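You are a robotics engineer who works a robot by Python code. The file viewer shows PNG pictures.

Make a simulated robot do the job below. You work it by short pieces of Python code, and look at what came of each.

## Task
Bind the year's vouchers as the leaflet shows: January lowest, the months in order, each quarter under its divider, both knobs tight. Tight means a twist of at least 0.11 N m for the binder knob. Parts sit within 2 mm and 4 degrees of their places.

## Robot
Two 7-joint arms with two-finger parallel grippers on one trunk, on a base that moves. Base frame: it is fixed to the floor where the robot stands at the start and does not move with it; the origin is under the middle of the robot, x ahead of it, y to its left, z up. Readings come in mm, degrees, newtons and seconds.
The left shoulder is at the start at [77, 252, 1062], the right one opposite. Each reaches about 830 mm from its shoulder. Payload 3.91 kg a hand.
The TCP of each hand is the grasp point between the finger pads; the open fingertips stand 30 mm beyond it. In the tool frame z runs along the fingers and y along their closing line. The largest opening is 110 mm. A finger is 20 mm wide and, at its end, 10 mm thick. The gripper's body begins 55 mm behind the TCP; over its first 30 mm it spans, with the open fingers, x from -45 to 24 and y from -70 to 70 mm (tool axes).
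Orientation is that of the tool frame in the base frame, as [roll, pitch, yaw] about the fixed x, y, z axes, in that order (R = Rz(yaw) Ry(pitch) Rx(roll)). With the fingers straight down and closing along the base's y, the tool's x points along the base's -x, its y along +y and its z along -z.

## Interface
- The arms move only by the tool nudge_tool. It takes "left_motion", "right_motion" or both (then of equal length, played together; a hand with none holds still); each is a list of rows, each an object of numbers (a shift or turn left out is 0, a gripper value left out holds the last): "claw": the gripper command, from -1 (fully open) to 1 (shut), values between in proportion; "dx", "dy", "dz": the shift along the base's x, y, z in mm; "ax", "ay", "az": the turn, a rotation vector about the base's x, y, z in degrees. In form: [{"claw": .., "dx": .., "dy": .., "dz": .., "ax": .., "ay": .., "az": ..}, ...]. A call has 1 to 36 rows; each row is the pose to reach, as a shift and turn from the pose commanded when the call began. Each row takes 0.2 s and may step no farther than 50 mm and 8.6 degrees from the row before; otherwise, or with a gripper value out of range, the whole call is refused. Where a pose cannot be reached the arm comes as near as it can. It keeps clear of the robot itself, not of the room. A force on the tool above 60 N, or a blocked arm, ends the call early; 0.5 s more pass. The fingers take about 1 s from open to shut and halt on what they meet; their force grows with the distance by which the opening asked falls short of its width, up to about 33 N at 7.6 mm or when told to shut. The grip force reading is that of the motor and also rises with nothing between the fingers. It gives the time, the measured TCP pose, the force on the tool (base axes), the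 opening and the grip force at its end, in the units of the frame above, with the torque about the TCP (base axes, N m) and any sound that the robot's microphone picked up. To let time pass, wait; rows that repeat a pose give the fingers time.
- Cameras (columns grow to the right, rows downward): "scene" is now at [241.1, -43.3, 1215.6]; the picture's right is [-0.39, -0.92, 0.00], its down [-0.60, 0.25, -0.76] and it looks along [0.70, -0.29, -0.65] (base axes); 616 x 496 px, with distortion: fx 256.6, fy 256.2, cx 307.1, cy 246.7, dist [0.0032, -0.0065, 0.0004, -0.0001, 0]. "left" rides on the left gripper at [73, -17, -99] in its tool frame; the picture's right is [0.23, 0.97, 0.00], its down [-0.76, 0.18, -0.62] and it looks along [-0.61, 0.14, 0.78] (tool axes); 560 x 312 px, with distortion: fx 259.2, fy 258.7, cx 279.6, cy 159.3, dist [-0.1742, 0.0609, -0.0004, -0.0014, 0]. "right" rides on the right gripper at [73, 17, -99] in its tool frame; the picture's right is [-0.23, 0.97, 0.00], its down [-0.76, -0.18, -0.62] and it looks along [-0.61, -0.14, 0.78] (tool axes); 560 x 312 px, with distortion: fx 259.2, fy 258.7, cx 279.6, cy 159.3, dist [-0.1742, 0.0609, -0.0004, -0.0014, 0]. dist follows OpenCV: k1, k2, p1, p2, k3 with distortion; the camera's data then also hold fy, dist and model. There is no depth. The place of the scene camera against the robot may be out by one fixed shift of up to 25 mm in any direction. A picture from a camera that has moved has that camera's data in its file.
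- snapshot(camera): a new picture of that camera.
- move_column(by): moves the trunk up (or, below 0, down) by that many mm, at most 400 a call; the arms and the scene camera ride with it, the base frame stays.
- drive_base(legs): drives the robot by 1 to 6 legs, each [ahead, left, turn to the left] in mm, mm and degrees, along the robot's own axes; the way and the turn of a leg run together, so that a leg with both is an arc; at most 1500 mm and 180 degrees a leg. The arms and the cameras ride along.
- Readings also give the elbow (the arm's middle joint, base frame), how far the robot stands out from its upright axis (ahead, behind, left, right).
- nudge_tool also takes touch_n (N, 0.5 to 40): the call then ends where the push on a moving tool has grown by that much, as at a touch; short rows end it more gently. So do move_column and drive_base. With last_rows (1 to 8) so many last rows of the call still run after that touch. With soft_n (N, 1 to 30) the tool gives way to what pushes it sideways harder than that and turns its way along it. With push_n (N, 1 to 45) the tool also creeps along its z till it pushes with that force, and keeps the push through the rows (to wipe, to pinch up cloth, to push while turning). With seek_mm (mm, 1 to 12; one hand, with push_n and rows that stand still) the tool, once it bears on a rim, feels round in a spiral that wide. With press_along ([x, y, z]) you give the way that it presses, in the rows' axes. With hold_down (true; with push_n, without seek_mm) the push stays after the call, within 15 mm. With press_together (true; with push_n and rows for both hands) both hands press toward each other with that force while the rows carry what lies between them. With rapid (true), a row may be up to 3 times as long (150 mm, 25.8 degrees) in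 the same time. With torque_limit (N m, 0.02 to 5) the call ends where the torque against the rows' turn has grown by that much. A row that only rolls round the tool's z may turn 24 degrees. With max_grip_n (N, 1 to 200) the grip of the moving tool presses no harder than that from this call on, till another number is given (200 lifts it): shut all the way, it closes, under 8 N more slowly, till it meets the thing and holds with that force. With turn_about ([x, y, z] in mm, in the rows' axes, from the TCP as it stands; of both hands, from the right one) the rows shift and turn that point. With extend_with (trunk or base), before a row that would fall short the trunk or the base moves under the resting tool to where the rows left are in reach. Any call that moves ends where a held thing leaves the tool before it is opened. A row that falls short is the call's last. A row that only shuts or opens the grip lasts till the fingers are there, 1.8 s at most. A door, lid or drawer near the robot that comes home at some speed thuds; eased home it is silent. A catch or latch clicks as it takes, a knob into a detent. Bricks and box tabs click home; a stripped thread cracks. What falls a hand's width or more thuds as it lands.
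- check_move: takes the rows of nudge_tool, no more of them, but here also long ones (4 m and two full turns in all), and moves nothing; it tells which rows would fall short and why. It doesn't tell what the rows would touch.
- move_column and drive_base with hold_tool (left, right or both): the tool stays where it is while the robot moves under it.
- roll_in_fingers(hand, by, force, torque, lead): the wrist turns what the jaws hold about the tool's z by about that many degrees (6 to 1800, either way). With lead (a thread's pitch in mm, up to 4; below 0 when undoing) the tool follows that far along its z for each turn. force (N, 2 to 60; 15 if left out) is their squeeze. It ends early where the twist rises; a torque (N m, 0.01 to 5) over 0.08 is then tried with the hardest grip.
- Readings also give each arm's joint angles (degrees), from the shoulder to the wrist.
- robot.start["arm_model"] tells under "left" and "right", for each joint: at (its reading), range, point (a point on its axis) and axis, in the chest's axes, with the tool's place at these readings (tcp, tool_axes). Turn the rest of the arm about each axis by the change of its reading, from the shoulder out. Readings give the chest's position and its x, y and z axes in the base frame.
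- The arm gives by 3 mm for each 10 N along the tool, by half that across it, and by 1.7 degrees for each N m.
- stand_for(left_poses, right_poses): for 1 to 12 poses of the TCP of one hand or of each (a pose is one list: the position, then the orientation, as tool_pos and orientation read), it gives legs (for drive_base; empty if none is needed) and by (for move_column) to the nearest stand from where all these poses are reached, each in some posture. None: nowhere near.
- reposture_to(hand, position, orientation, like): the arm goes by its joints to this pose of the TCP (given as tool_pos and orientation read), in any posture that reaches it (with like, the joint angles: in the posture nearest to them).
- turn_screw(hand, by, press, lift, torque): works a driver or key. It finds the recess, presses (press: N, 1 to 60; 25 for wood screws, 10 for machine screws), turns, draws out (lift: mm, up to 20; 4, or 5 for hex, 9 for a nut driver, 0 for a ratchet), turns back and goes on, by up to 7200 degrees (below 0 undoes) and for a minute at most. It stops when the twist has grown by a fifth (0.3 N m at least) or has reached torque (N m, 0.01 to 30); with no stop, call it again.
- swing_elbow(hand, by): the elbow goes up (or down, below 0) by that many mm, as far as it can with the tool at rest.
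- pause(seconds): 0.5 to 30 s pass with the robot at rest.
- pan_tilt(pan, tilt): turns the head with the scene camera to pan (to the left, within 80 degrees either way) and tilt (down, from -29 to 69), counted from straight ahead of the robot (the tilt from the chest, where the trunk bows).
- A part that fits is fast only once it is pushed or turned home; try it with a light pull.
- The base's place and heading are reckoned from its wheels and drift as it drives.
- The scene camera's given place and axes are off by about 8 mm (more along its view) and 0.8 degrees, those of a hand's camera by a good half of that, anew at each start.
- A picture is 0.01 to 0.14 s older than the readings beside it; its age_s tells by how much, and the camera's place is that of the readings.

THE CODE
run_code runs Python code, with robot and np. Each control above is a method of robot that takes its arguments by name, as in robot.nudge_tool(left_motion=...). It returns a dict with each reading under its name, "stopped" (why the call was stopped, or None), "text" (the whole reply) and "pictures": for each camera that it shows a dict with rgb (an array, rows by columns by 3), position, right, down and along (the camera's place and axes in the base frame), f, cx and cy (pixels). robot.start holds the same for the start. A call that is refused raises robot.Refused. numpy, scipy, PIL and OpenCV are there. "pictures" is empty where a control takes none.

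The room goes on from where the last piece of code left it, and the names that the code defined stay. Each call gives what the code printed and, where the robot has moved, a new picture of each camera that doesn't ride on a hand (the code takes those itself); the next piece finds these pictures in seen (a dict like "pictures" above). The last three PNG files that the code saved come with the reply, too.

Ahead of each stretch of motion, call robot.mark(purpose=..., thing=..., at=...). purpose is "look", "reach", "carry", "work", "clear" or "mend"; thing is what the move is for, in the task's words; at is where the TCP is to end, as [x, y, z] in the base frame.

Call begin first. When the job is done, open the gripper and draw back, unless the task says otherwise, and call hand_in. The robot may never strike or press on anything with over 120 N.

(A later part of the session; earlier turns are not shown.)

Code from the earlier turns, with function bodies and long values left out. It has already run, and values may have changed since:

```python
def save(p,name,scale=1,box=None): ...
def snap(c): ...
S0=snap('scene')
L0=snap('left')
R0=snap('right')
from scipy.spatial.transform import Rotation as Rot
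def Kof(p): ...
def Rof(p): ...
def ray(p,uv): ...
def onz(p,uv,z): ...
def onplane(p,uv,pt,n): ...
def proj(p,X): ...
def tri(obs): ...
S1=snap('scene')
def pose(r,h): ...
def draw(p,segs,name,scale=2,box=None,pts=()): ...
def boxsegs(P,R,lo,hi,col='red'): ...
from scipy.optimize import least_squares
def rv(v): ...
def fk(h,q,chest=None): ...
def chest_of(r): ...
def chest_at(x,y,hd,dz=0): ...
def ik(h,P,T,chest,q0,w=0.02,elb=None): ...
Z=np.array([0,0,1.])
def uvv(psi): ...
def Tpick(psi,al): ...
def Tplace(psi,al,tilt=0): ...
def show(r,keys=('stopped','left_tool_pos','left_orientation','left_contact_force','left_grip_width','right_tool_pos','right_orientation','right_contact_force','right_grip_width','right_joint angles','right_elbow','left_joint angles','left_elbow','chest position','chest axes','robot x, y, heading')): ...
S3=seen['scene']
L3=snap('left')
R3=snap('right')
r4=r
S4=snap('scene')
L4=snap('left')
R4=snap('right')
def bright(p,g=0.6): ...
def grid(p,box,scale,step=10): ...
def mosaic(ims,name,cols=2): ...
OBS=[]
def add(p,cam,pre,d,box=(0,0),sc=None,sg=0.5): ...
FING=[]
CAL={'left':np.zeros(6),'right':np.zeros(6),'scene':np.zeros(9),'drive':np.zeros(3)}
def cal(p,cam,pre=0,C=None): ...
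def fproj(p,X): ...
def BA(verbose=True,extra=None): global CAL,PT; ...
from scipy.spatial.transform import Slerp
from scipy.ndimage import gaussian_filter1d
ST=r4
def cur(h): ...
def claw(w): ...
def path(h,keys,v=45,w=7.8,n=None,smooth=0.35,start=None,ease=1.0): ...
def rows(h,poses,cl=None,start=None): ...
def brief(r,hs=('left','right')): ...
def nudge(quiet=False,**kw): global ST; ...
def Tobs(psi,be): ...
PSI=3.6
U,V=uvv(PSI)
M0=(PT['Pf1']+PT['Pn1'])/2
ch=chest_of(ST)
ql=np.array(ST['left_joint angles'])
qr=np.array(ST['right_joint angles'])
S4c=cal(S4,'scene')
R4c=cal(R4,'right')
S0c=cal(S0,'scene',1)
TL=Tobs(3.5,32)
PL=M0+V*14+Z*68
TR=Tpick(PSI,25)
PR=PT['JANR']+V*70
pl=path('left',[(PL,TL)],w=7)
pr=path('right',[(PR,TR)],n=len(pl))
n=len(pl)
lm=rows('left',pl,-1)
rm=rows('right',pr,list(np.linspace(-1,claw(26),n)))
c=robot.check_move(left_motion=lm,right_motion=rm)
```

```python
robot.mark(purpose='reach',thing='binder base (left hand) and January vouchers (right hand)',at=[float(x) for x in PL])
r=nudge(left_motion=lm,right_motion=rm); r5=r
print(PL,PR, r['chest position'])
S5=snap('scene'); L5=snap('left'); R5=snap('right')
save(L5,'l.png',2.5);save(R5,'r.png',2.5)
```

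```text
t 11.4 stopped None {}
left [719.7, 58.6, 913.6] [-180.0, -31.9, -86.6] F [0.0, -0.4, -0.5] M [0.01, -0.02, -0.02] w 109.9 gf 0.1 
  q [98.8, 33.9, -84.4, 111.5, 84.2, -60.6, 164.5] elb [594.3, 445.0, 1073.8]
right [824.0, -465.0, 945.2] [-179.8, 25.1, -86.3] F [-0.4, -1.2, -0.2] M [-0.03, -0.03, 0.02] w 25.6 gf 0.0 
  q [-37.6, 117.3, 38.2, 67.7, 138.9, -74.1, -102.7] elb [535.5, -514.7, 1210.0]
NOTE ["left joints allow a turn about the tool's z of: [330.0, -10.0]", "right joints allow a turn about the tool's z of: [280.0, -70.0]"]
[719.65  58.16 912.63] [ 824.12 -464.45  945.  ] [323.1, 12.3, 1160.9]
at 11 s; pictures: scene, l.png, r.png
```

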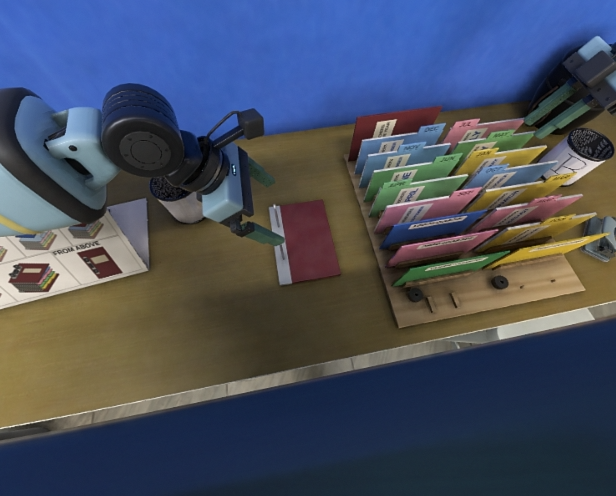

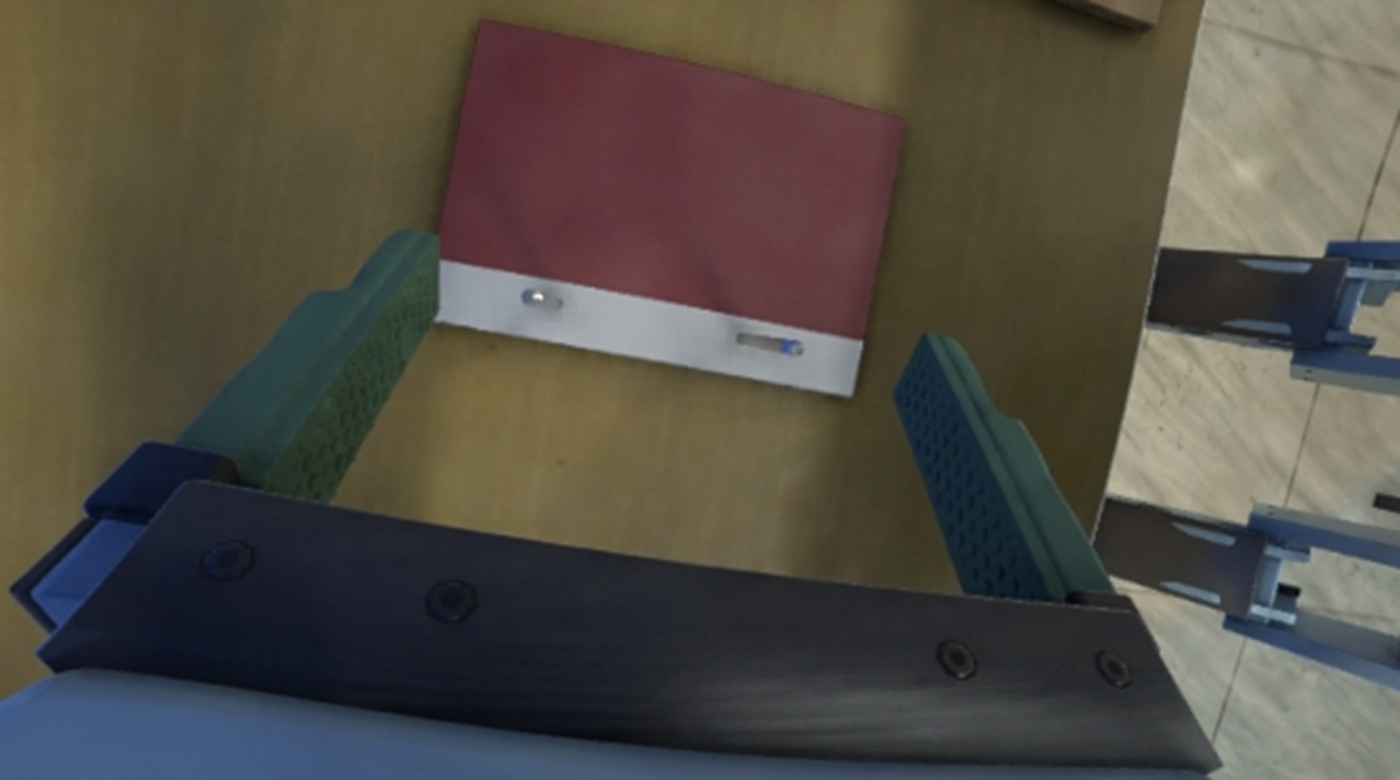

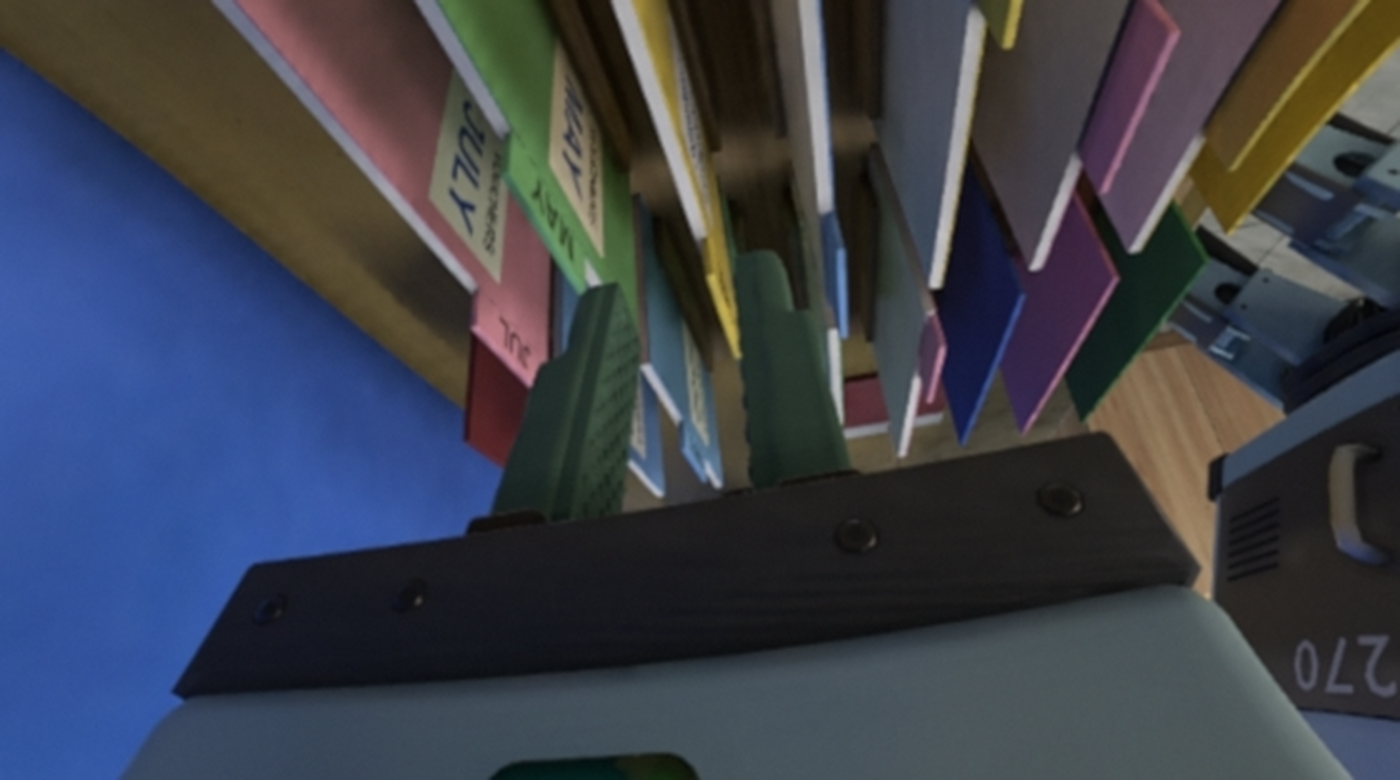

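```python
grid(L5,(165,0,375,170),7).save('l.png')
grid(R5,(170,60,500,205),4.5).save('r.png')
grid(S5,(150,80,330,290),6).save('s.png')
```

```text
at 11 s; pictures: l.png, r.png, s.png
```

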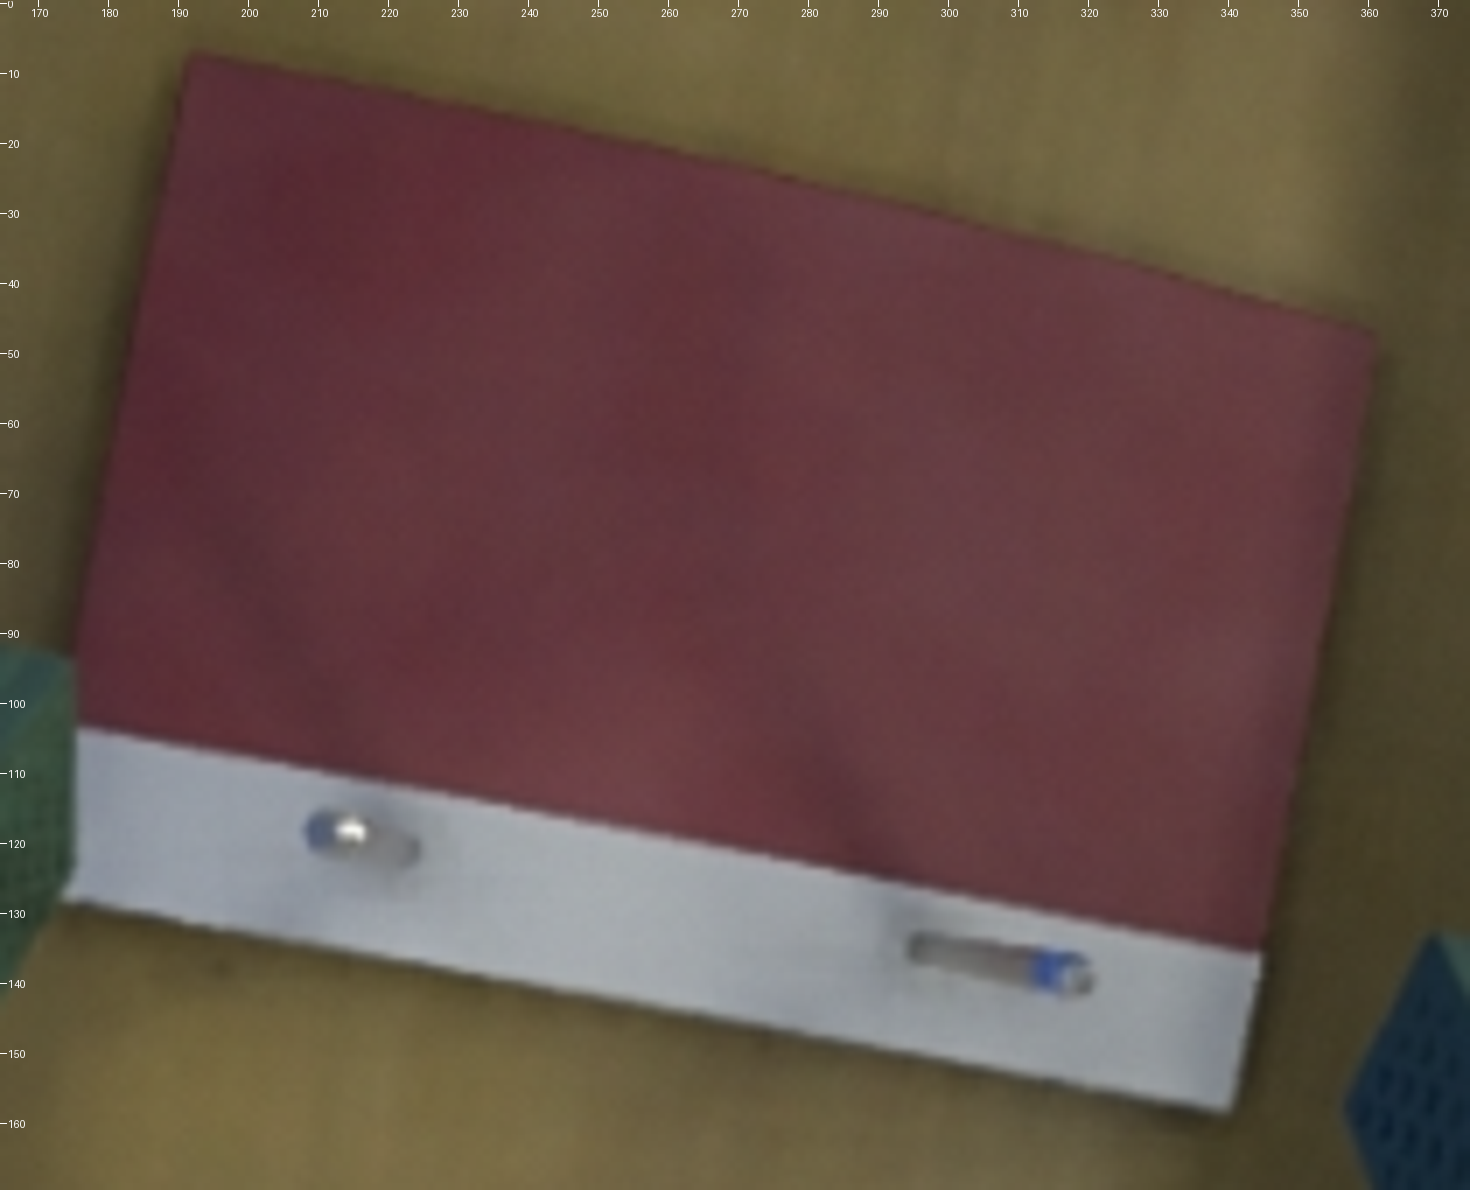

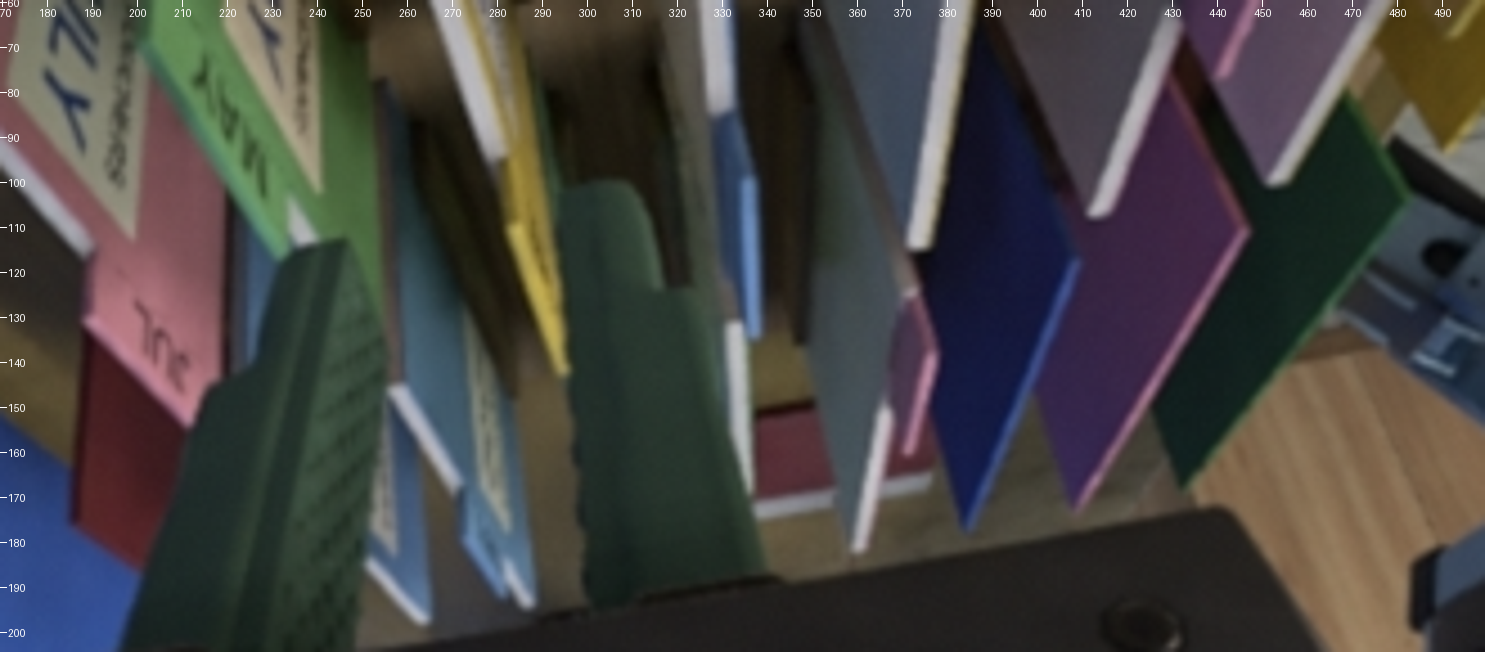

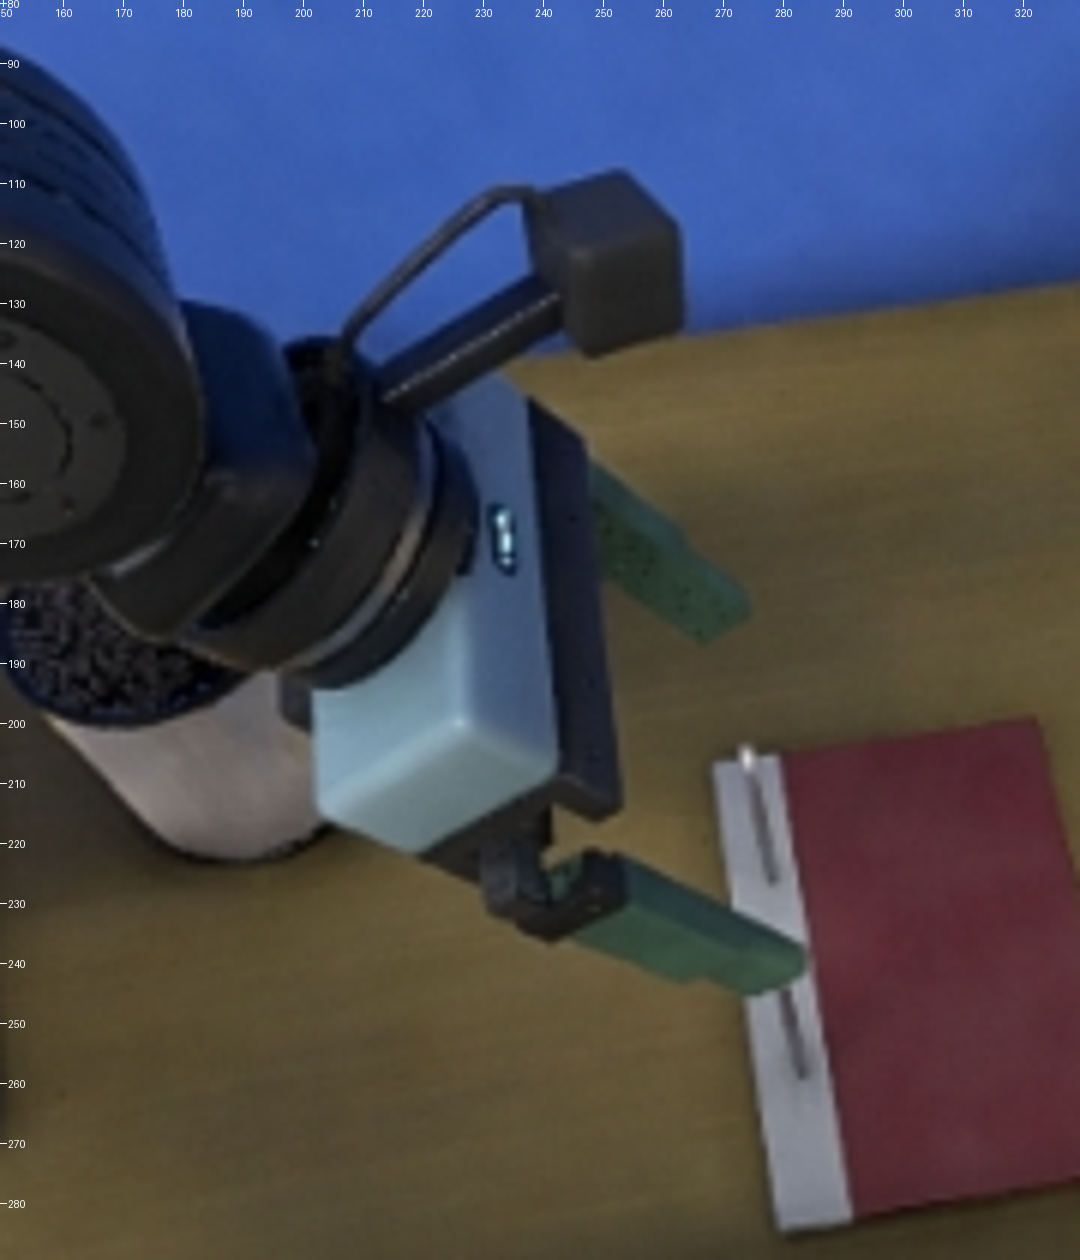

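```python
OBS=[o for o in OBS if not (o[0] is R3 and o[3]=='Bfr')]
add(L5,'left',0,dict(Bfr=(189,49),Bnr=(1379,332),Sn=(1262,954),Bnl=(1232,1112),Bfl=(62,902),Pf1=(325,830),Pf0=(404,850),Pn0=(922,946),Pn1=(1074,976)),(165,0),7,0.4)
add(R5,'right',0,dict(MARL=(920,249),AUGL=(1098,215),Q4R=(1079,259),Q4L=(968,532),Q3R=(1249,231),Q3L=(1078,512),Q2R=(1410,200),Q2L=(1186,490),SEPL=(858,552),APRR=(733,321),NOVR=(396,386),NOVL=(528,607),DECL=(424,624),covR=(74,523),FEBL=(1276,184),Q1L=(1447,152)),(170,60),4.5,0.5)
add(S4,'scene',0,dict(Q3L=(330,755),FEBL=(863,666)),(335,95),5)
add(S5,'scene',0,{},None)
P,R=pose(r5,'left')
FING.append((S5,'scene',P+R@np.array([10,-55,30]),np.array([750,606])/6-.5+[150,80],1.0))
FING.append((S5,'scene',P+R@np.array([-10,-55,30]),np.array([706,645])/6-.5+[150,80],1.0))
def ext(X):
    return [(np.linalg.norm(X['Pf1']-X['Pn1'])-80)/0.3,*((X['Pf1']-X['Pf0'])[:2]/0.3),*((X['Pn1']-X['Pn0'])[:2]/0.3),(X['Pf1']-X['Pn1'])[2]/0.3]+[(X[k][2]-X['Bfr'][2])/0.4 for k in ('Bnr','Bnl','Bfl','Pf0','Pn0','Sn')]
BA(extra=ext)
for k,v in PT.items(): print(k,v.round(1))
```

```text
{'left': array([ 2.93, -2.55,  1.8 ,  0.3 ,  0.16,  0.3 ]), 'right': array([ 3.31,  0.27, -5.07,  0.14, -0.17,  0.21]), 'scene': array([-6.9 , -2.64, -0.06,  0.03,  0.22,  0.39, 11.59, -0.81, -6.77]), 'drive': array([ 3.02, -0.01,  0.02])}
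rms 0.7496162360909119
sd [0.5  0.53 0.8  0.09 0.07 0.08 0.6  0.62 0.8  0.09 0.09 0.07 1.81 1.67
 1.2  0.08 0.15 0.06 1.01 1.27 1.68 0.6  0.65 0.08]
res right 0 Bfl [ 0.29 -1.64]
res right 1 Bnr [1.14 1.1 ]
res left 0 Bfl [-2.89 -0.5 ]
fing right [0.75 0.1 ]
fing right [0.53 0.58]
fing right [ 1.13 -1.56]
fing right [2.72 3.73]
fing left [2.24 0.33]
fing left [1.67 0.33]
fing left [-0.32 -0.75]
fing left [-1.49  1.83]
fing scene [-0.36 -0.01]
fing scene [-1.59 -1.47]
APRR [ 772.4 -340.5  861.2]
AUGL [ 690.1 -363.4  861.9]
AUGR [ 700.6 -543.5  860.4]
Bfl [810.8  65.1 755.9]
Bfr [820.  -63.5 755.8]
Bnl [623.5  53.4 755.7]
Bnr [632.1 -74.6 755.9]
DECL [ 886.5 -151.7  860.8]
FEBL [ 648.1 -366.2  862.2]
FEBR [ 658.7 -545.6  861.8]
JANR [ 826.  -535.5  861.1]
JULR [ 910.3 -530.3  860.7]
JUNL [ 803.  -157.8  861.3]
MARL [ 731.2 -360.3  861.9]
MAYR [ 867.  -531.2  862.4]
NOVL [ 845.  -155.3  860.9]
NOVR [ 855.3 -335.2  861.4]
OCTR [ 784.1 -537.4  861.3]
Pf0 [759.4  45.4 755.9]
Pf1 [759.4  45.5 843.6]
Pn0 [679.7  40.5 755.9]
Pn1 [679.6  40.8 843.6]
Q1L [ 607.4 -368.9  862.1]
Q1R [ 618.8 -548.5  860.7]
Q2L [ 594.1 -171.9  861. ]
Q2R [ 605.3 -350.   861.4]
Q3L [ 636.1 -168.4  861.2]
Q3R [ 647.1 -348.1  862.3]
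Q4L [ 677.8 -166.1  861.7]
Q4R [ 689.4 -345.2  861.4]
SEPL [ 719.1 -163.   861.5]
Sf [814.7  39.1 755.7]
Sn [625.5  27.6 755.7]
covR [ 940.1 -333.4  884.6]
k1 [ 567.7 -209.2  773.8]
k2 [ 572.1 -384.1  775.2]
rkL [ 513.  -165.6  755.4]
rkR [ 538.4 -562.4  756.8]
at 11 s; pictures: none, as the robot has not moved
```

```python
OBS=[o for o in OBS if not (o[0] is L5 and o[3]=='Bfl')]
BA(verbose=False,extra=ext)
M0=(PT['Pf1']+PT['Pn1'])/2; print(M0,CAL)
TG=Tobs(3.5,35); PG=np.array([M0[0],M0[1],800.])-TG[:,2]*5
robot.mark(purpose='reach',thing='binder base',at=[float(x) for x in PG])
pl=path('left',[(PG+Z*35,TG),(PG,TG)],v=35)
lm=rows('left',pl,[-1]*len(pl)); lm.append(dict(lm[-1],claw=1))
r=nudge(left_motion=lm,max_grip_n=14); r6=r
L6=snap('left'); save(L6,'l.png',2)
```

```text
[719.59  43.14 843.9 ] {'left': array([ 3.05, -2.75,  1.88,  0.25,  0.13,  0.28]), 'right': array([ 3.27,  0.22, -5.38,  0.1 , -0.19,  0.23]), 'scene': array([-6.64, -2.42, -0.07,  0.04,  0.21,  0.4 , 11.82, -0.69, -6.33]), 'drive': array([ 3.  ,  0.26, -0.01])}
t 14.6 stopped None {}
left [718.8, 44.5, 805.1] [180.0, -35.3, -86.2] F [1.9, 0.4, 0.3] M [-0.05, 0.11, 0.17] w 84.8 gf 13.0 
  q [87.2, 31.1, -88.8, 102.7, 76.4, -49.2, 157.8] elb [581.1, 426.1, 1012.6]
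NOTE ["left joints allow a turn about the tool's z of: [330.0, -20.0]"]
at 15 s; pictures: scene, l.png
```

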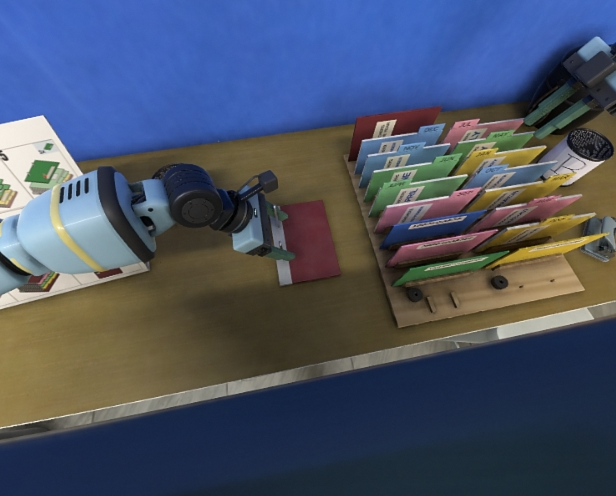

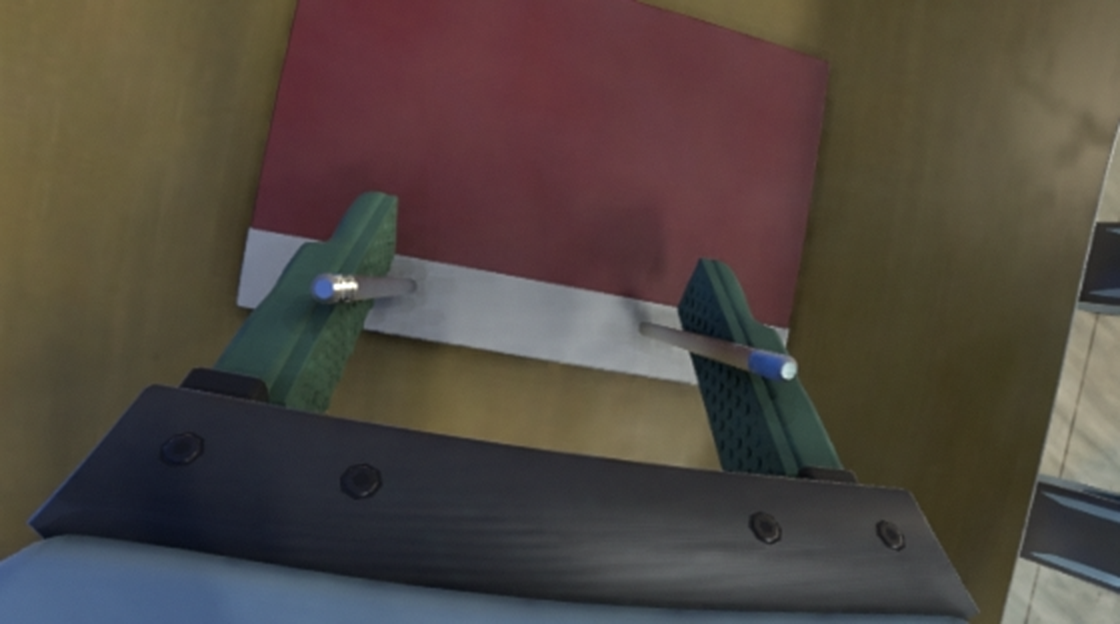

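```python
P,R=cur('left'); Zr=rv([0,0,-26.5]); M1=np.array([722.8,79.4,M0[2]])
P1=M1+Zr@(P-M0)
robot.mark(purpose='carry',thing='binder base, clear of the rack',at=[float(x) for x in P1])
pl=path('left',[(P1,Zr@R)],n=9)
r=nudge(left_motion=rows('left',pl),touch_n=12); print(P1)
L7=snap('left'); save(L7,'l.png',2)
```

```text
t 16.8 stopped None {}
left [722.7, 81.7, 805.0] [179.9, -35.4, -112.3] F [-2.5, 0.4, 3.4] M [-0.01, -0.18, 0.37] w 84.8 gf 13.5 
  q [88.8, 30.8, -86.7, 92.0, 98.8, -61.8, 115.8] elb [584.7, 424.1, 1019.9]
NOTE ["left joints allow a turn about the tool's z of: [280.0, -60.0]"]
[722.7   80.97 805.1 ]
at 17 s; pictures: scene, l.png
```

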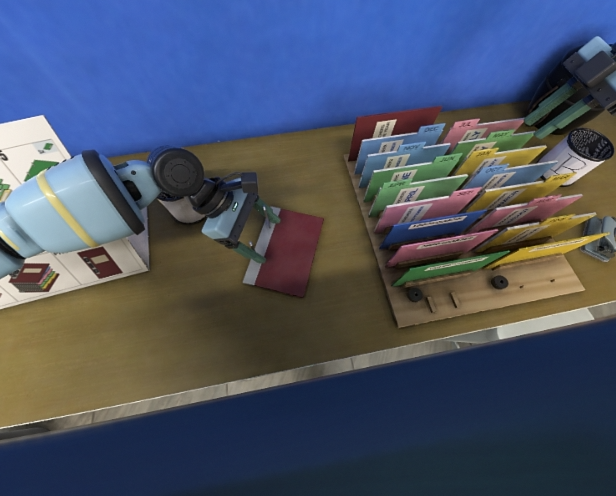

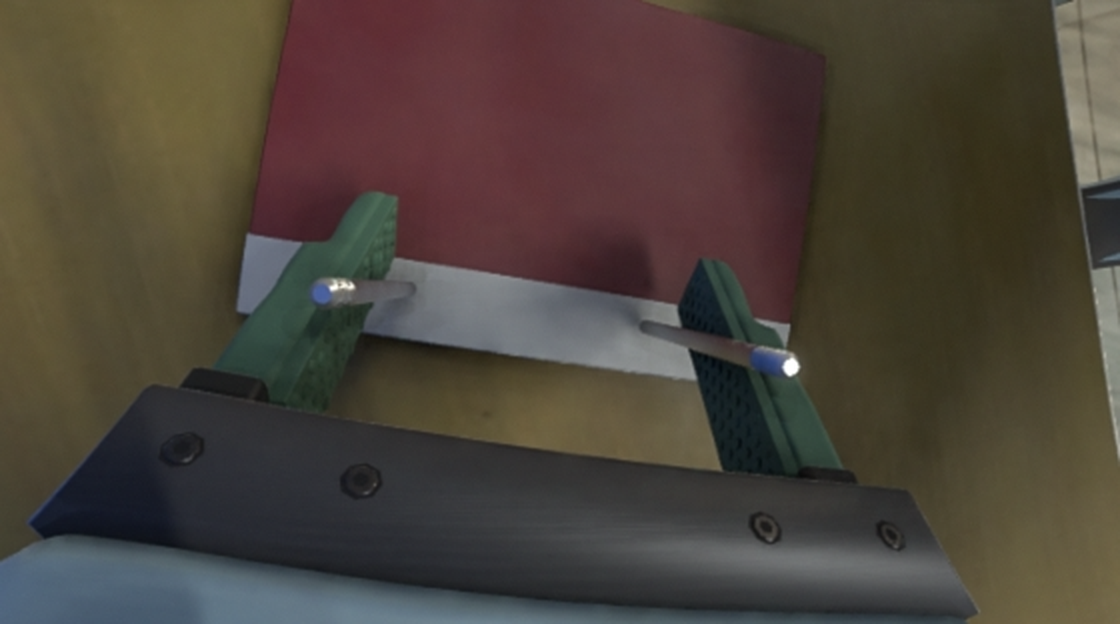

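```python
r7=ST
O=PT['rkL'].copy();O[2]=0
for k in sorted(PT):
    if k[-1] in 'LR': print(k,round((PT[k]-O)@U,1),round((PT[k]-O)@V,1),round(PT[k][2],1))
def rk(u,v,z): return O+u*U+v*V+z*Z
R5c=cal(R5,'right')
segs=[]
for i in range(9):
    u=81+42*i
    segs+=[(rk(u,-11,861.5),rk(u,-191,861.5),'red'),(rk(u,-209,861.5),rk(u,-389,861.5),'cyan')]
draw(R5c,segs,'r.png',3,(60,0,520,220))
```

```text
APRR 247.8 -191.0 861.4
AUGL 164.2 -208.7 862.2
AUGR 163.3 -389.3 860.5
DECL 373.7 -9.7 861.1
FEBL 122.1 -208.8 862.5
FEBR 121.4 -388.7 861.9
JANR 289.1 -389.2 861.2
JULR 373.7 -389.4 860.8
JUNL 290.0 -10.6 861.4
MARL 205.4 -208.2 862.2
MAYR 330.4 -387.5 862.5
NOVL 332.0 -10.7 861.1
NOVR 331.0 -190.9 861.6
OCTR 247.1 -388.5 861.4
Q1L 81.3 -209.0 862.3
Q1R 81.4 -389.1 860.8
Q2L 80.5 -11.4 861.3
Q2R 80.4 -189.9 861.6
Q3L 122.6 -10.6 861.6
Q3R 122.2 -190.8 862.5
Q4L 164.4 -11.0 862.0
Q4R 164.6 -190.5 861.6
SEPL 205.8 -10.5 861.9
covR 415.8 -194.5 884.8
rkL 0.0 0.0 755.5
rkR 0.3 -398.0 756.6
at 17 s; pictures: r.png
```

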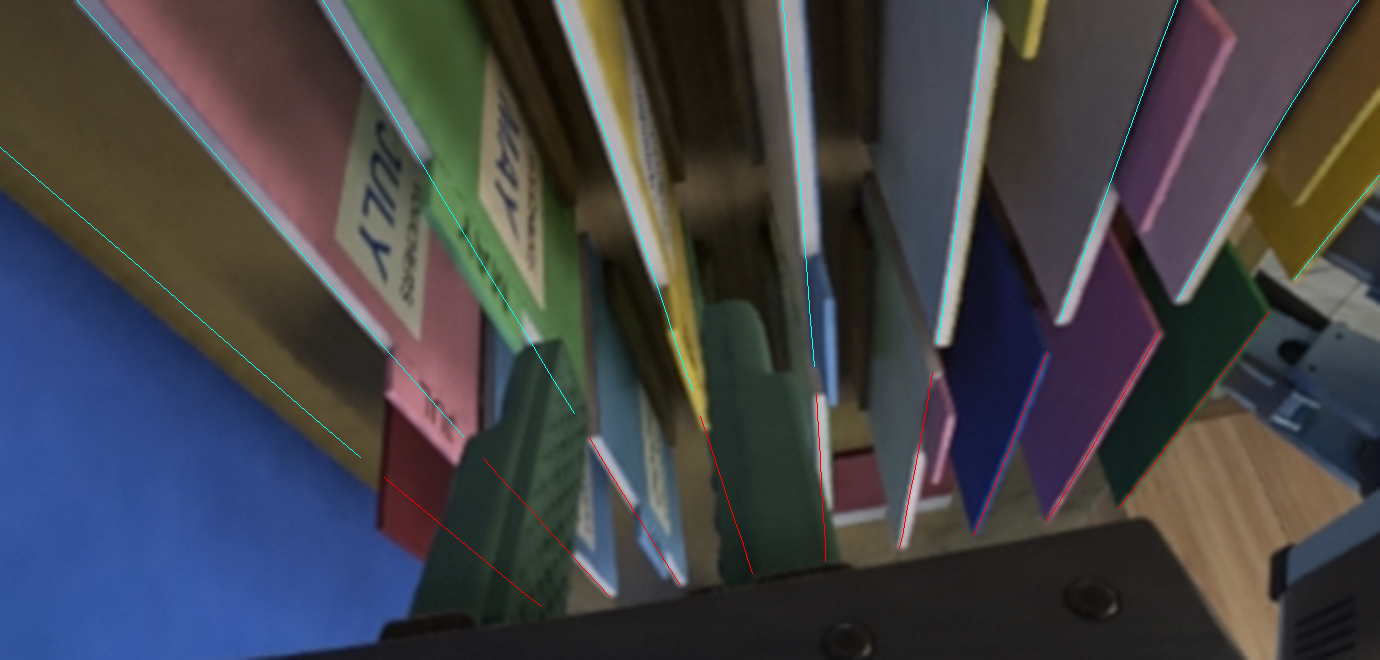

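```python
PSB=-23.0; UB,VB=uvv(PSB)
TO=Tobs(PSB,25); CO=M1+Z*186+UB*4; PO=CO-TO@np.array([73,-17,-99.])
print(PO)
robot.mark(purpose='clear',thing='binder base',at=[float(x) for x in PO])
P,R=cur('left')
pl=path('left',[(P+Z*65+VB*4,R),(PO,TO)],v=38)
lm=[{'claw':-1}]+rows('left',pl,-1)
r=nudge(left_motion=lm,max_grip_n=200); r8=r
L8=snap('left'); grid(L8,(130,0,430,200),4.5).save('l.png')
SL=lambda i:80.4+41.85*i
CARD={'JAN':(5,1),'FEB':(1,1),'MAR':(3,1),'Q1':(0,1),'APR':(4,0),'MAY':(6,1),'JUN':(5,0),'Q2':(0,0),'JUL':(7,1),'AUG':(2,1),'SEP':(3,0),'Q3':(1,0),'OCT':(4,1),'NOV':(6,0),'DEC':(7,0),'Q4':(2,0),'COV':(8,0)}
AL=25; A0=73
def grasp_pose(n):
    i,c=CARD[n]; return rk(SL(i),(-190.6 if c==0 else -389.0)+A0,884.7 if n=='COV' else 861.5),Tpick(PSI,AL)
Pg,Tg=grasp_pose('JAN'); print(Pg)
robot.mark(purpose='reach',thing='January vouchers',at=[float(x) for x in Pg])
pr=path('right',[(Pg,Tg)],v=35)
r=nudge(right_motion=rows('right',pr)); r9=r
R9=snap('right'); save(R9,'r.png',2.5)
```

```text
[720.34 106.87 909.32]
t 18.5 stopped None {}
left [720.4, 107.3, 907.7] [-180.0, -24.7, -113.3] F [0.2, -0.2, 0.9] M [0.05, -0.01, 0.01] w 109.8 gf 0.0 
  q [102.8, 34.5, -86.9, 104.0, 98.1, -72.5, 129.2] elb [598.2, 447.3, 1095.4]
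NOTE ["left joints allow a turn about the tool's z of: [300.0, -40.0]"]
[ 822.11 -462.66  861.5 ]
t 19.8 stopped None {}
right [820.7, -462.6, 861.8] [-180.0, 24.7, -86.3] F [-0.1, 0.3, -0.5] M [0.01, -0.01, 0.0] w 25.6 gf 0.0 
  q [-50.8, 119.5, 40.0, 64.6, 142.4, -65.5, -108.4] elb [552.9, -506.5, 1175.1]
NOTE ["right joints allow a turn about the tool's z of: [290.0, -70.0]"]
at 20 s; pictures: scene, l.png, r.png
```

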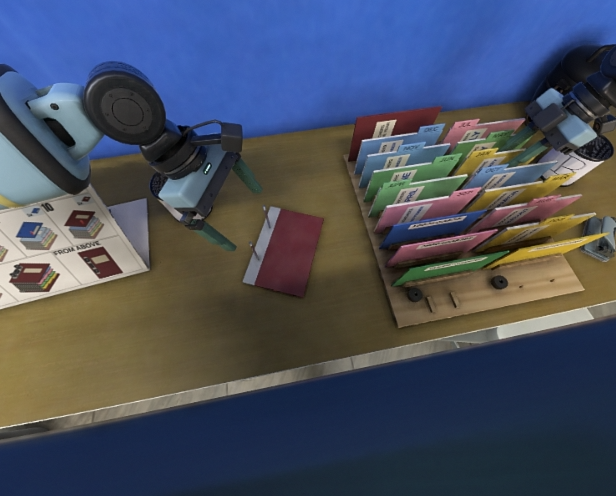

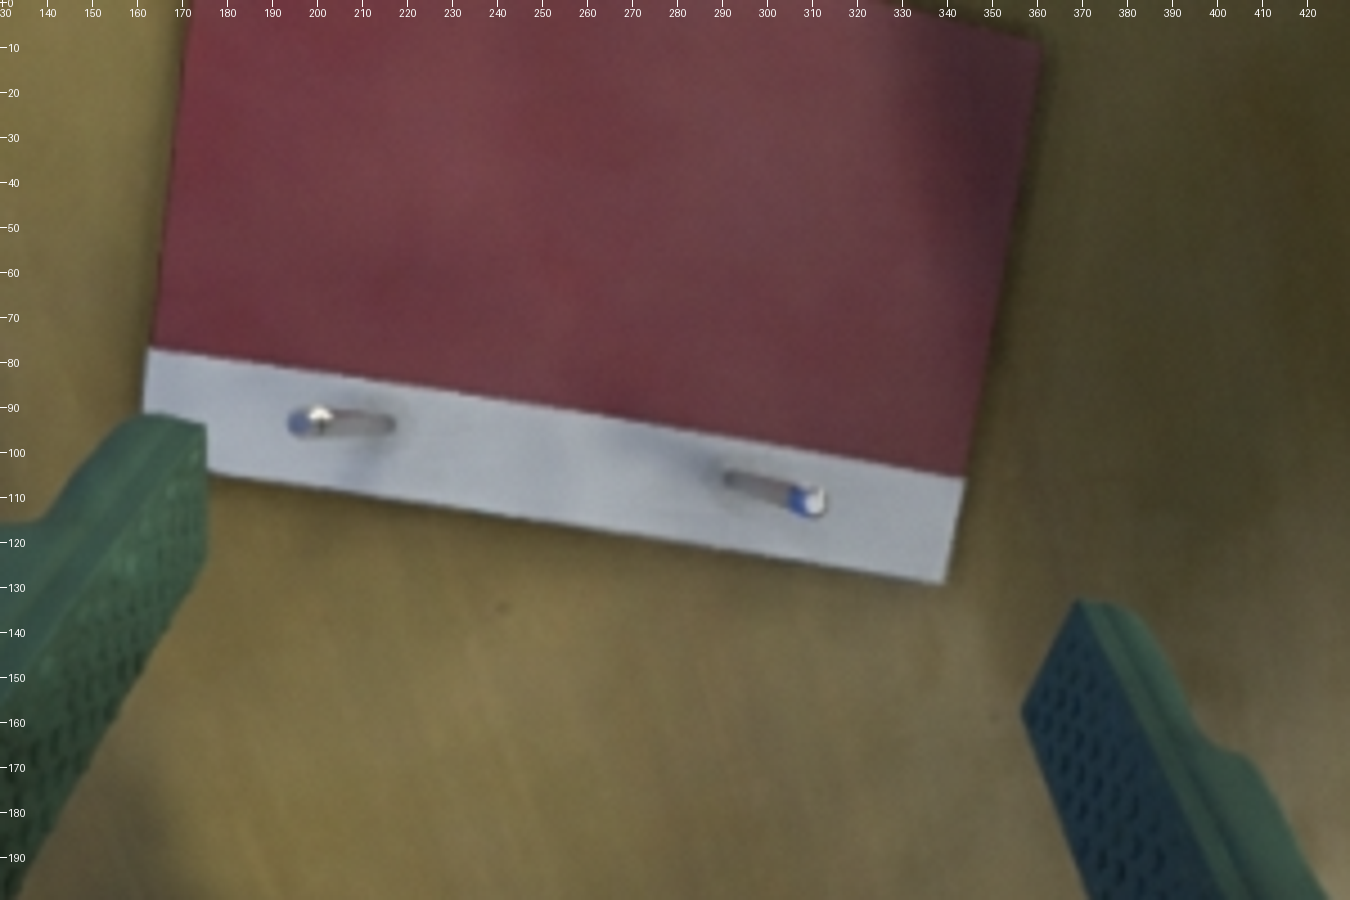

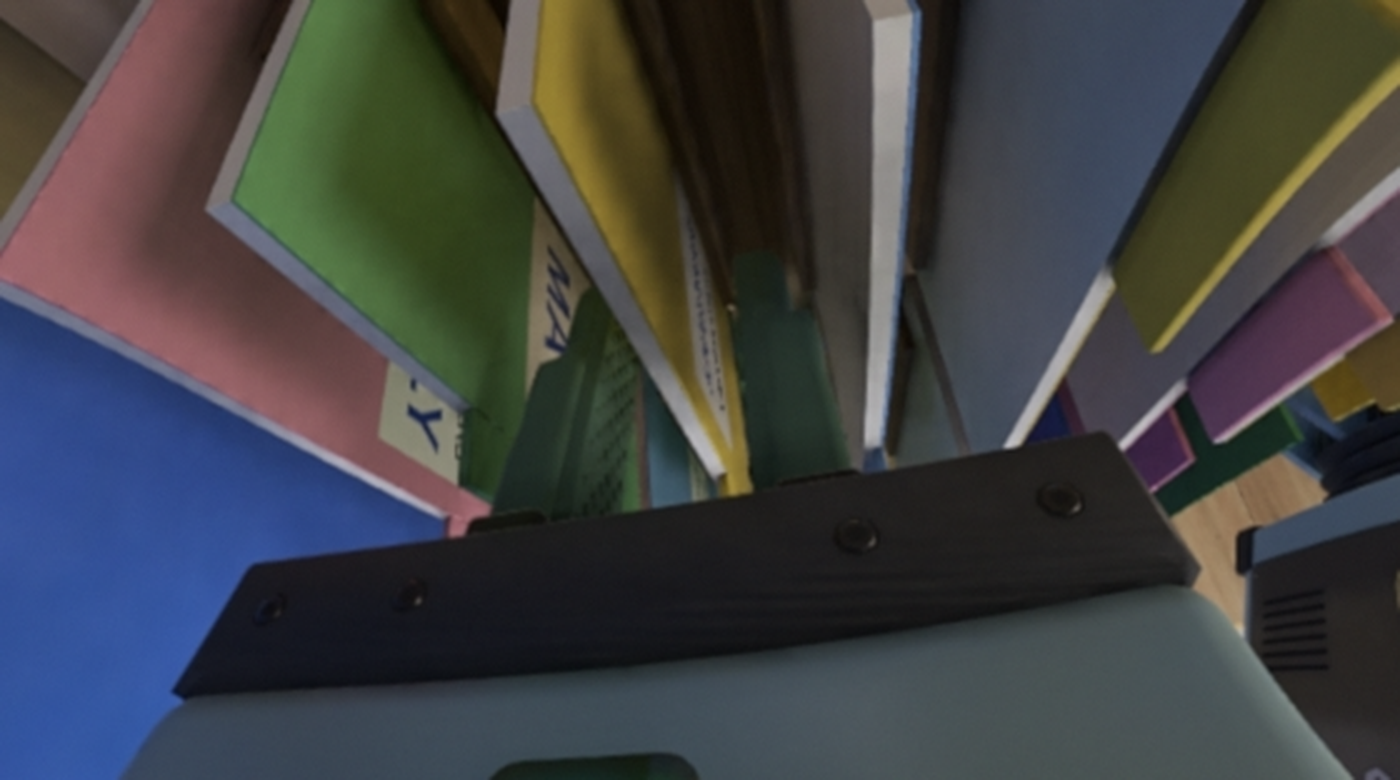

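```python
add(R9,'right',0,dict(JANR=(513,108),MAYR=(218,207),OCTR=(890,12)),(0,0),2.5,1.0)
add(L8,'left',0,dict(Qf1=(301,424),Qf0=(388,424),Qn0=(731,478),Qn1=(812,501),Cnl=(945,584),Cn=(965,479),Cnr=(1043,42),Cf=(148,346)),(130,0),4.5,0.4)
add(L7,'left',0,dict(Qf1=(320,294),Qf0=(411,290),Qn0=(646,328),Qn1=(791,367),Cn=(789,323),Cnr=(826,57),Cf=(245,233)),(0,0),2,0.8)
def ext(X):
    e=[]
    for q,ks in(('P',('Bnr','Bnl','Bfl','Pf0','Pn0','Sn')),('Q',('Qf0','Qn0','Cn','Cnr','Cf'))):
        e+=[(np.linalg.norm(X[q+'f1']-X[q+'n1'])-80)/0.3,*((X[q+'f1']-X[q+'f0'])[:2]/0.3),*((X[q+'n1']-X[q+'n0'])[:2]/0.3),(X[q+'f1']-X[q+'n1'])[2]/0.3]+[(X[k][2]-X['Bfr'][2])/0.4 for k in ks]
    return e+[(X['Pf1']-X['Qf1'])[2]/0.3]
BA(extra=ext)
for k in PT:
    if k[0] in 'PQCB' and k[1] in 'fn' or k in('JANR','MAYR','OCTR'): print(k,PT[k])
def bxp(lo,hi,n=4):
    g=np.stack(np.meshgrid(*[np.linspace(lo[i],hi[i],n) for i in range(3)]),-1).reshape(-1,3); return g
def hand_pts(h,w):
    s=1 if h=='right' else -1
    a=np.linspace(0,2*np.pi,12,endpoint=False)
    cyl=np.concatenate([np.c_[44*np.cos(a),44*np.sin(a),np.full(12,z)] for z in np.arange(-235,-100,15)])
    return np.concatenate([bxp((-10,w/2,0),(10,w/2+10,30),3),bxp((-10,-w/2-10,0),(10,-w/2,30),3),bxp((-10,w/2,-55),(10,w/2+16,0),3),bxp((-10,-w/2-16,-55),(10,-w/2,0),3),bxp((-45,-58,-105),(24,58,-55),6),cyl,bxp((60,17*s-20,-130),(100,17*s+20,-86),3)])
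def card_pts(al,a0,W=180,H=105,tab=17):
    a=np.radians(al); g=bxp((90-W/2-a0,-2,-H),(90+W/2-a0,2,tab),7)
    return np.c_[-g[:,0]*np.cos(a)-g[:,2]*np.sin(a),g[:,1],g[:,0]*np.sin(a)-g[:,2]*np.cos(a)]
def dbox(X,lo,hi):
    d=np.maximum(np.array(lo)-X,X-np.array(hi)); return np.where((d<0).all(1),d.max(1),np.linalg.norm(np.maximum(d,0),axis=1))
LEFT=set(CARD)
def clearance(poses,pts,skip=(),other='left',sub=3):
    from scipy.spatial import cKDTree
    Po,Ro=cur(other); tree=cKDTree(Po+hand_pts(other,ST[other+'_grip_width'])@Ro.T); out=[]
    for k in range(len(poses)):
        m={}
        for t in np.linspace(0,1,sub+1)[1:] if k else [1]:
            Pa,Ra=poses[max(k-1,0)];Pb,Rb=poses[k]
            P=Pa+(Pb-Pa)*t;R=Slerp([0,1],Rot.from_matrix([Ra,Rb]))(t).as_matrix()
            X=P+pts@R.T; Y=np.c_[(X-O)@U,(X-O)@V,X[:,2]]
            dr=999
            for n in LEFT:
                if n in skip: continue
                i,c=CARD[n]; v0=-190.6 if c==0 else -389
                dr=min(dr,dbox(Y,(SL(i)-2.5,v0-(5 if n=='COV' else 0),750),(SL(i)+2.5,v0+(185 if n=='COV' else 180),885 if n=='COV' else 862 if n[0]=='Q' else 879)).min())
            dp=min(dbox(X,PT[q]-[2.5,2.5,90],PT[q]+[2.5,2.5,0]).min() for q in('Qf1','Qn1'))
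            for kk,vv in dict(rack=dr,table=X[:,2].min()-756,post=dp,other=tree.query(X)[0].min()).items(): m[kk]=min(m.get(kk,999),vv)
        out.append(m)
    return out
def summary(c): return {k:(round(float(min(m[k] for m in c))),int(np.argmin([m[k] for m in c]))) for k in c[0]}
MQ=(PT['Qf1']+PT['Qn1'])/2; PSB=np.degrees(np.arctan2(*(PT['Qf1']-PT['Qn1'])[[1,0]])); UB,VB=uvv(PSB); print(MQ,PSB)
Tp=Tplace(PSB,AL); Pp=MQ+(A0-90)*UB-93*VB+Z*12; print(Pp)
def mixR(A,B,t): return Slerp([0,1],Rot.from_matrix([A,B]))(t).as_matrix()
def carry_keys(Pg,Tg,Pp,Tp,lift=138):
    zt=Tp[:,2]
    return [(Pg+Z*lift,Tg),(np.r_[(Pp-zt*35)[:2],0]+Z*985,mixR(Tg,Tp,0.8)),(Pp-zt*32+Z*12,Tp),(Pp,Tp)]
pc=path('right',carry_keys(Pg,Tg,Pp,Tp),smooth=0.5)
c1=clearance(pc,hand_pts('right',4),skip=('JAN',)); c2=clearance(pc,card_pts(AL,A0),skip=('JAN',))
for k,(a,b) in enumerate(zip(c1,c2)): print(k,pc[k][0].round(0),{x:round(a[x]) for x in a},{x:round(b[x]) for x in b})
print(robot.check_move(right_motion=rows('right',pc))['text'])
```

```text
{'left': array([ 3.87, -3.51,  2.54,  0.24, -0.04,  0.12]), 'right': array([ 4.44, -0.28, -5.96, -0.06, -0.35,  0.09]), 'scene': array([-8.68, -1.95, -0.07,  0.13,  0.23,  0.3 , 11.19, -3.17, -6.64]), 'drive': array([2.69, 0.1 , 0.01])}
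rms 0.6889292489752137
sd [0.46 0.44 0.7  0.08 0.06 0.07 0.56 0.59 0.78 0.08 0.08 0.06 1.71 1.65
 1.19 0.08 0.14 0.06 0.99 1.2  1.65 0.55 0.65 0.08]
res left 0 Qf1 [ 1.85 -0.18]
res left 0 Cn [1.78 0.67]
res left 0 Cf [1.54 0.24]
fing right [-0.62  0.6 ]
fing right [-0.77  0.91]
fing right [ 0.79 -1.57]
fing right [2.35 3.52]
fing left [1.09 1.27]
fing left [0.63 1.29]
fing left [-0.4   0.71]
fing left [-1.68  3.31]
fing scene [-0.6   0.03]
fing scene [-1.82 -1.45]
Bfl [813.91  64.35 754.46]
Bfr [820.82 -64.18 754.54]
Bnl [623.66  52.65 754.5 ]
Bnr [632.58 -75.48 754.66]
Cf [806.64  36.19 754.59]
Cn [629.09 104.44 754.43]
Cnr [592.87   8.23 754.48]
JANR [ 827.18 -535.61  862.63]
MAYR [ 868.57 -532.6   862.67]
OCTR [ 786.1  -538.06  861.76]
Pf0 [759.67  44.81 754.63]
Pf1 [759.5   44.86 842.89]
Pn0 [679.83  39.82 754.68]
Pn1 [679.72  40.05 842.91]
Qf0 [758.39  65.36 754.47]
Qf1 [758.67  65.39 842.84]
Qn0 [684.11  93.75 754.48]
Qn1 [684.04  93.79 842.72]
[721.36  79.59 842.78] -20.835748323689813
[672.39  -1.28 854.78]
0 [ 821. -463.  884.] {'rack': 20, 'table': 96, 'post': 507, 'other': 497} {'rack': 18, 'table': 22, 'post': 422, 'other': 419}
1 [ 821. -463.  928.] {'rack': 25, 'table': 111, 'post': 508, 'other': 492} {'rack': 18, 'table': 37, 'post': 422, 'other': 414}
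2 [ 821. -462.  971.] {'rack': 41, 'table': 155, 'post': 512, 'other': 491} {'rack': 17, 'table': 81, 'post': 422, 'other': 407}
3 [ 813. -440.  998.] {'rack': 74, 'table': 193, 'post': 500, 'other': 466} {'rack': 8, 'table': 118, 'post': 396, 'other': 384}
4 [ 801. -409.  998.] {'rack': 90, 'table': 210, 'post': 467, 'other': 431} {'rack': 5, 'table': 128, 'post': 359, 'other': 351}
5 [ 788. -378.  997.] {'rack': 88, 'table': 209, 'post': 436, 'other': 397} {'rack': 3, 'table': 124, 'post': 324, 'other': 314}
6 [ 776. -348.  996.] {'rack': 86, 'table': 209, 'post': 406, 'other': 364} {'rack': 0, 'table': 122, 'post': 291, 'other': 280}
7 [ 764. -317.  995.] {'rack': 85, 'table': 208, 'post': 376, 'other': 330} {'rack': -2, 'table': 121, 'post': 261, 'other': 244}
8 [ 751. -286.  994.] {'rack': 85, 'table': 208, 'post': 348, 'other': 298} {'rack': 9, 'table': 121, 'post': 234, 'other': 210}
9 [ 739. -255.  993.] {'rack': 86, 'table': 208, 'post': 321, 'other': 266} {'rack': 17, 'table': 122, 'post': 211, 'other': 178}
10 [ 727. -225.  992.] {'rack': 85, 'table': 206, 'post': 295, 'other': 235} {'rack': 21, 'table': 125, 'post': 191, 'other': 148}
11 [ 715. -194.  991.] {'rack': 82, 'table': 201, 'post': 268, 'other': 206} {'rack': 28, 'table': 130, 'post': 174, 'other': 120}
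12 [ 702. -163.  990.] {'rack': 75, 'table': 197, 'post': 242, 'other': 177} {'rack': 40, 'table': 136, 'post': 160, 'other': 95}
13 [ 690. -132.  989.] {'rack': 74, 'table': 190, 'post': 219, 'other': 150} {'rack': 70, 'table': 143, 'post': 147, 'other': 74}
14 [ 678. -102.  988.] {'rack': 75, 'table': 183, 'post': 199, 'other': 125} {'rack': 96, 'table': 152, 'post': 137, 'other': 57}
15 [665. -71. 986.] {'rack': 77, 'table': 178, 'post': 184, 'other': 103} {'rack': 115, 'table': 161, 'post': 124, 'other': 42}
16 [654. -42. 984.] {'rack': 78, 'table': 172, 'post': 163, 'other': 84} {'rack': 135, 'table': 171, 'post': 117, 'other': 29}
17 [648. -27. 966.] {'rack': 71, 'table': 152, 'post': 142, 'other': 82} {'rack': 154, 'table': 171, 'post': 104, 'other': 20}
18 [648. -25. 934.] {'rack': 38, 'table': 119, 'post': 119, 'other': 89} {'rack': 124, 'table': 151, 'post': 79, 'other': 22}
19 [649. -24. 901.] {'rack': 27, 'table': 86, 'post': 100, 'other': 105} {'rack': 97, 'table': 130, 'post': 52, 'other': 20}
20 [659. -14. 866.] {'rack': 21, 'table': 52, 'post': 79, 'other': 96} {'rack': 93, 'table': 106, 'post': 20, 'other': 9}
21 [672.  -1. 855.] {'rack': 21, 'table': 41, 'post': 64, 'other': 83} {'rack': 97, 'table': 97, 'post': 14, 'other': 18}
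right hand would fall short: row 15, 16, 17, 18, 19, 20, 21, 22 (row 15: joint 1, 5 at its end (1 is at the shoulder); short by 28.0 mm and 7.0 degrees; another posture of the arm reaches the last pose; with extend_with the robot looks for a place from which the rows are in reach)
at 20 s; pictures: scene
```

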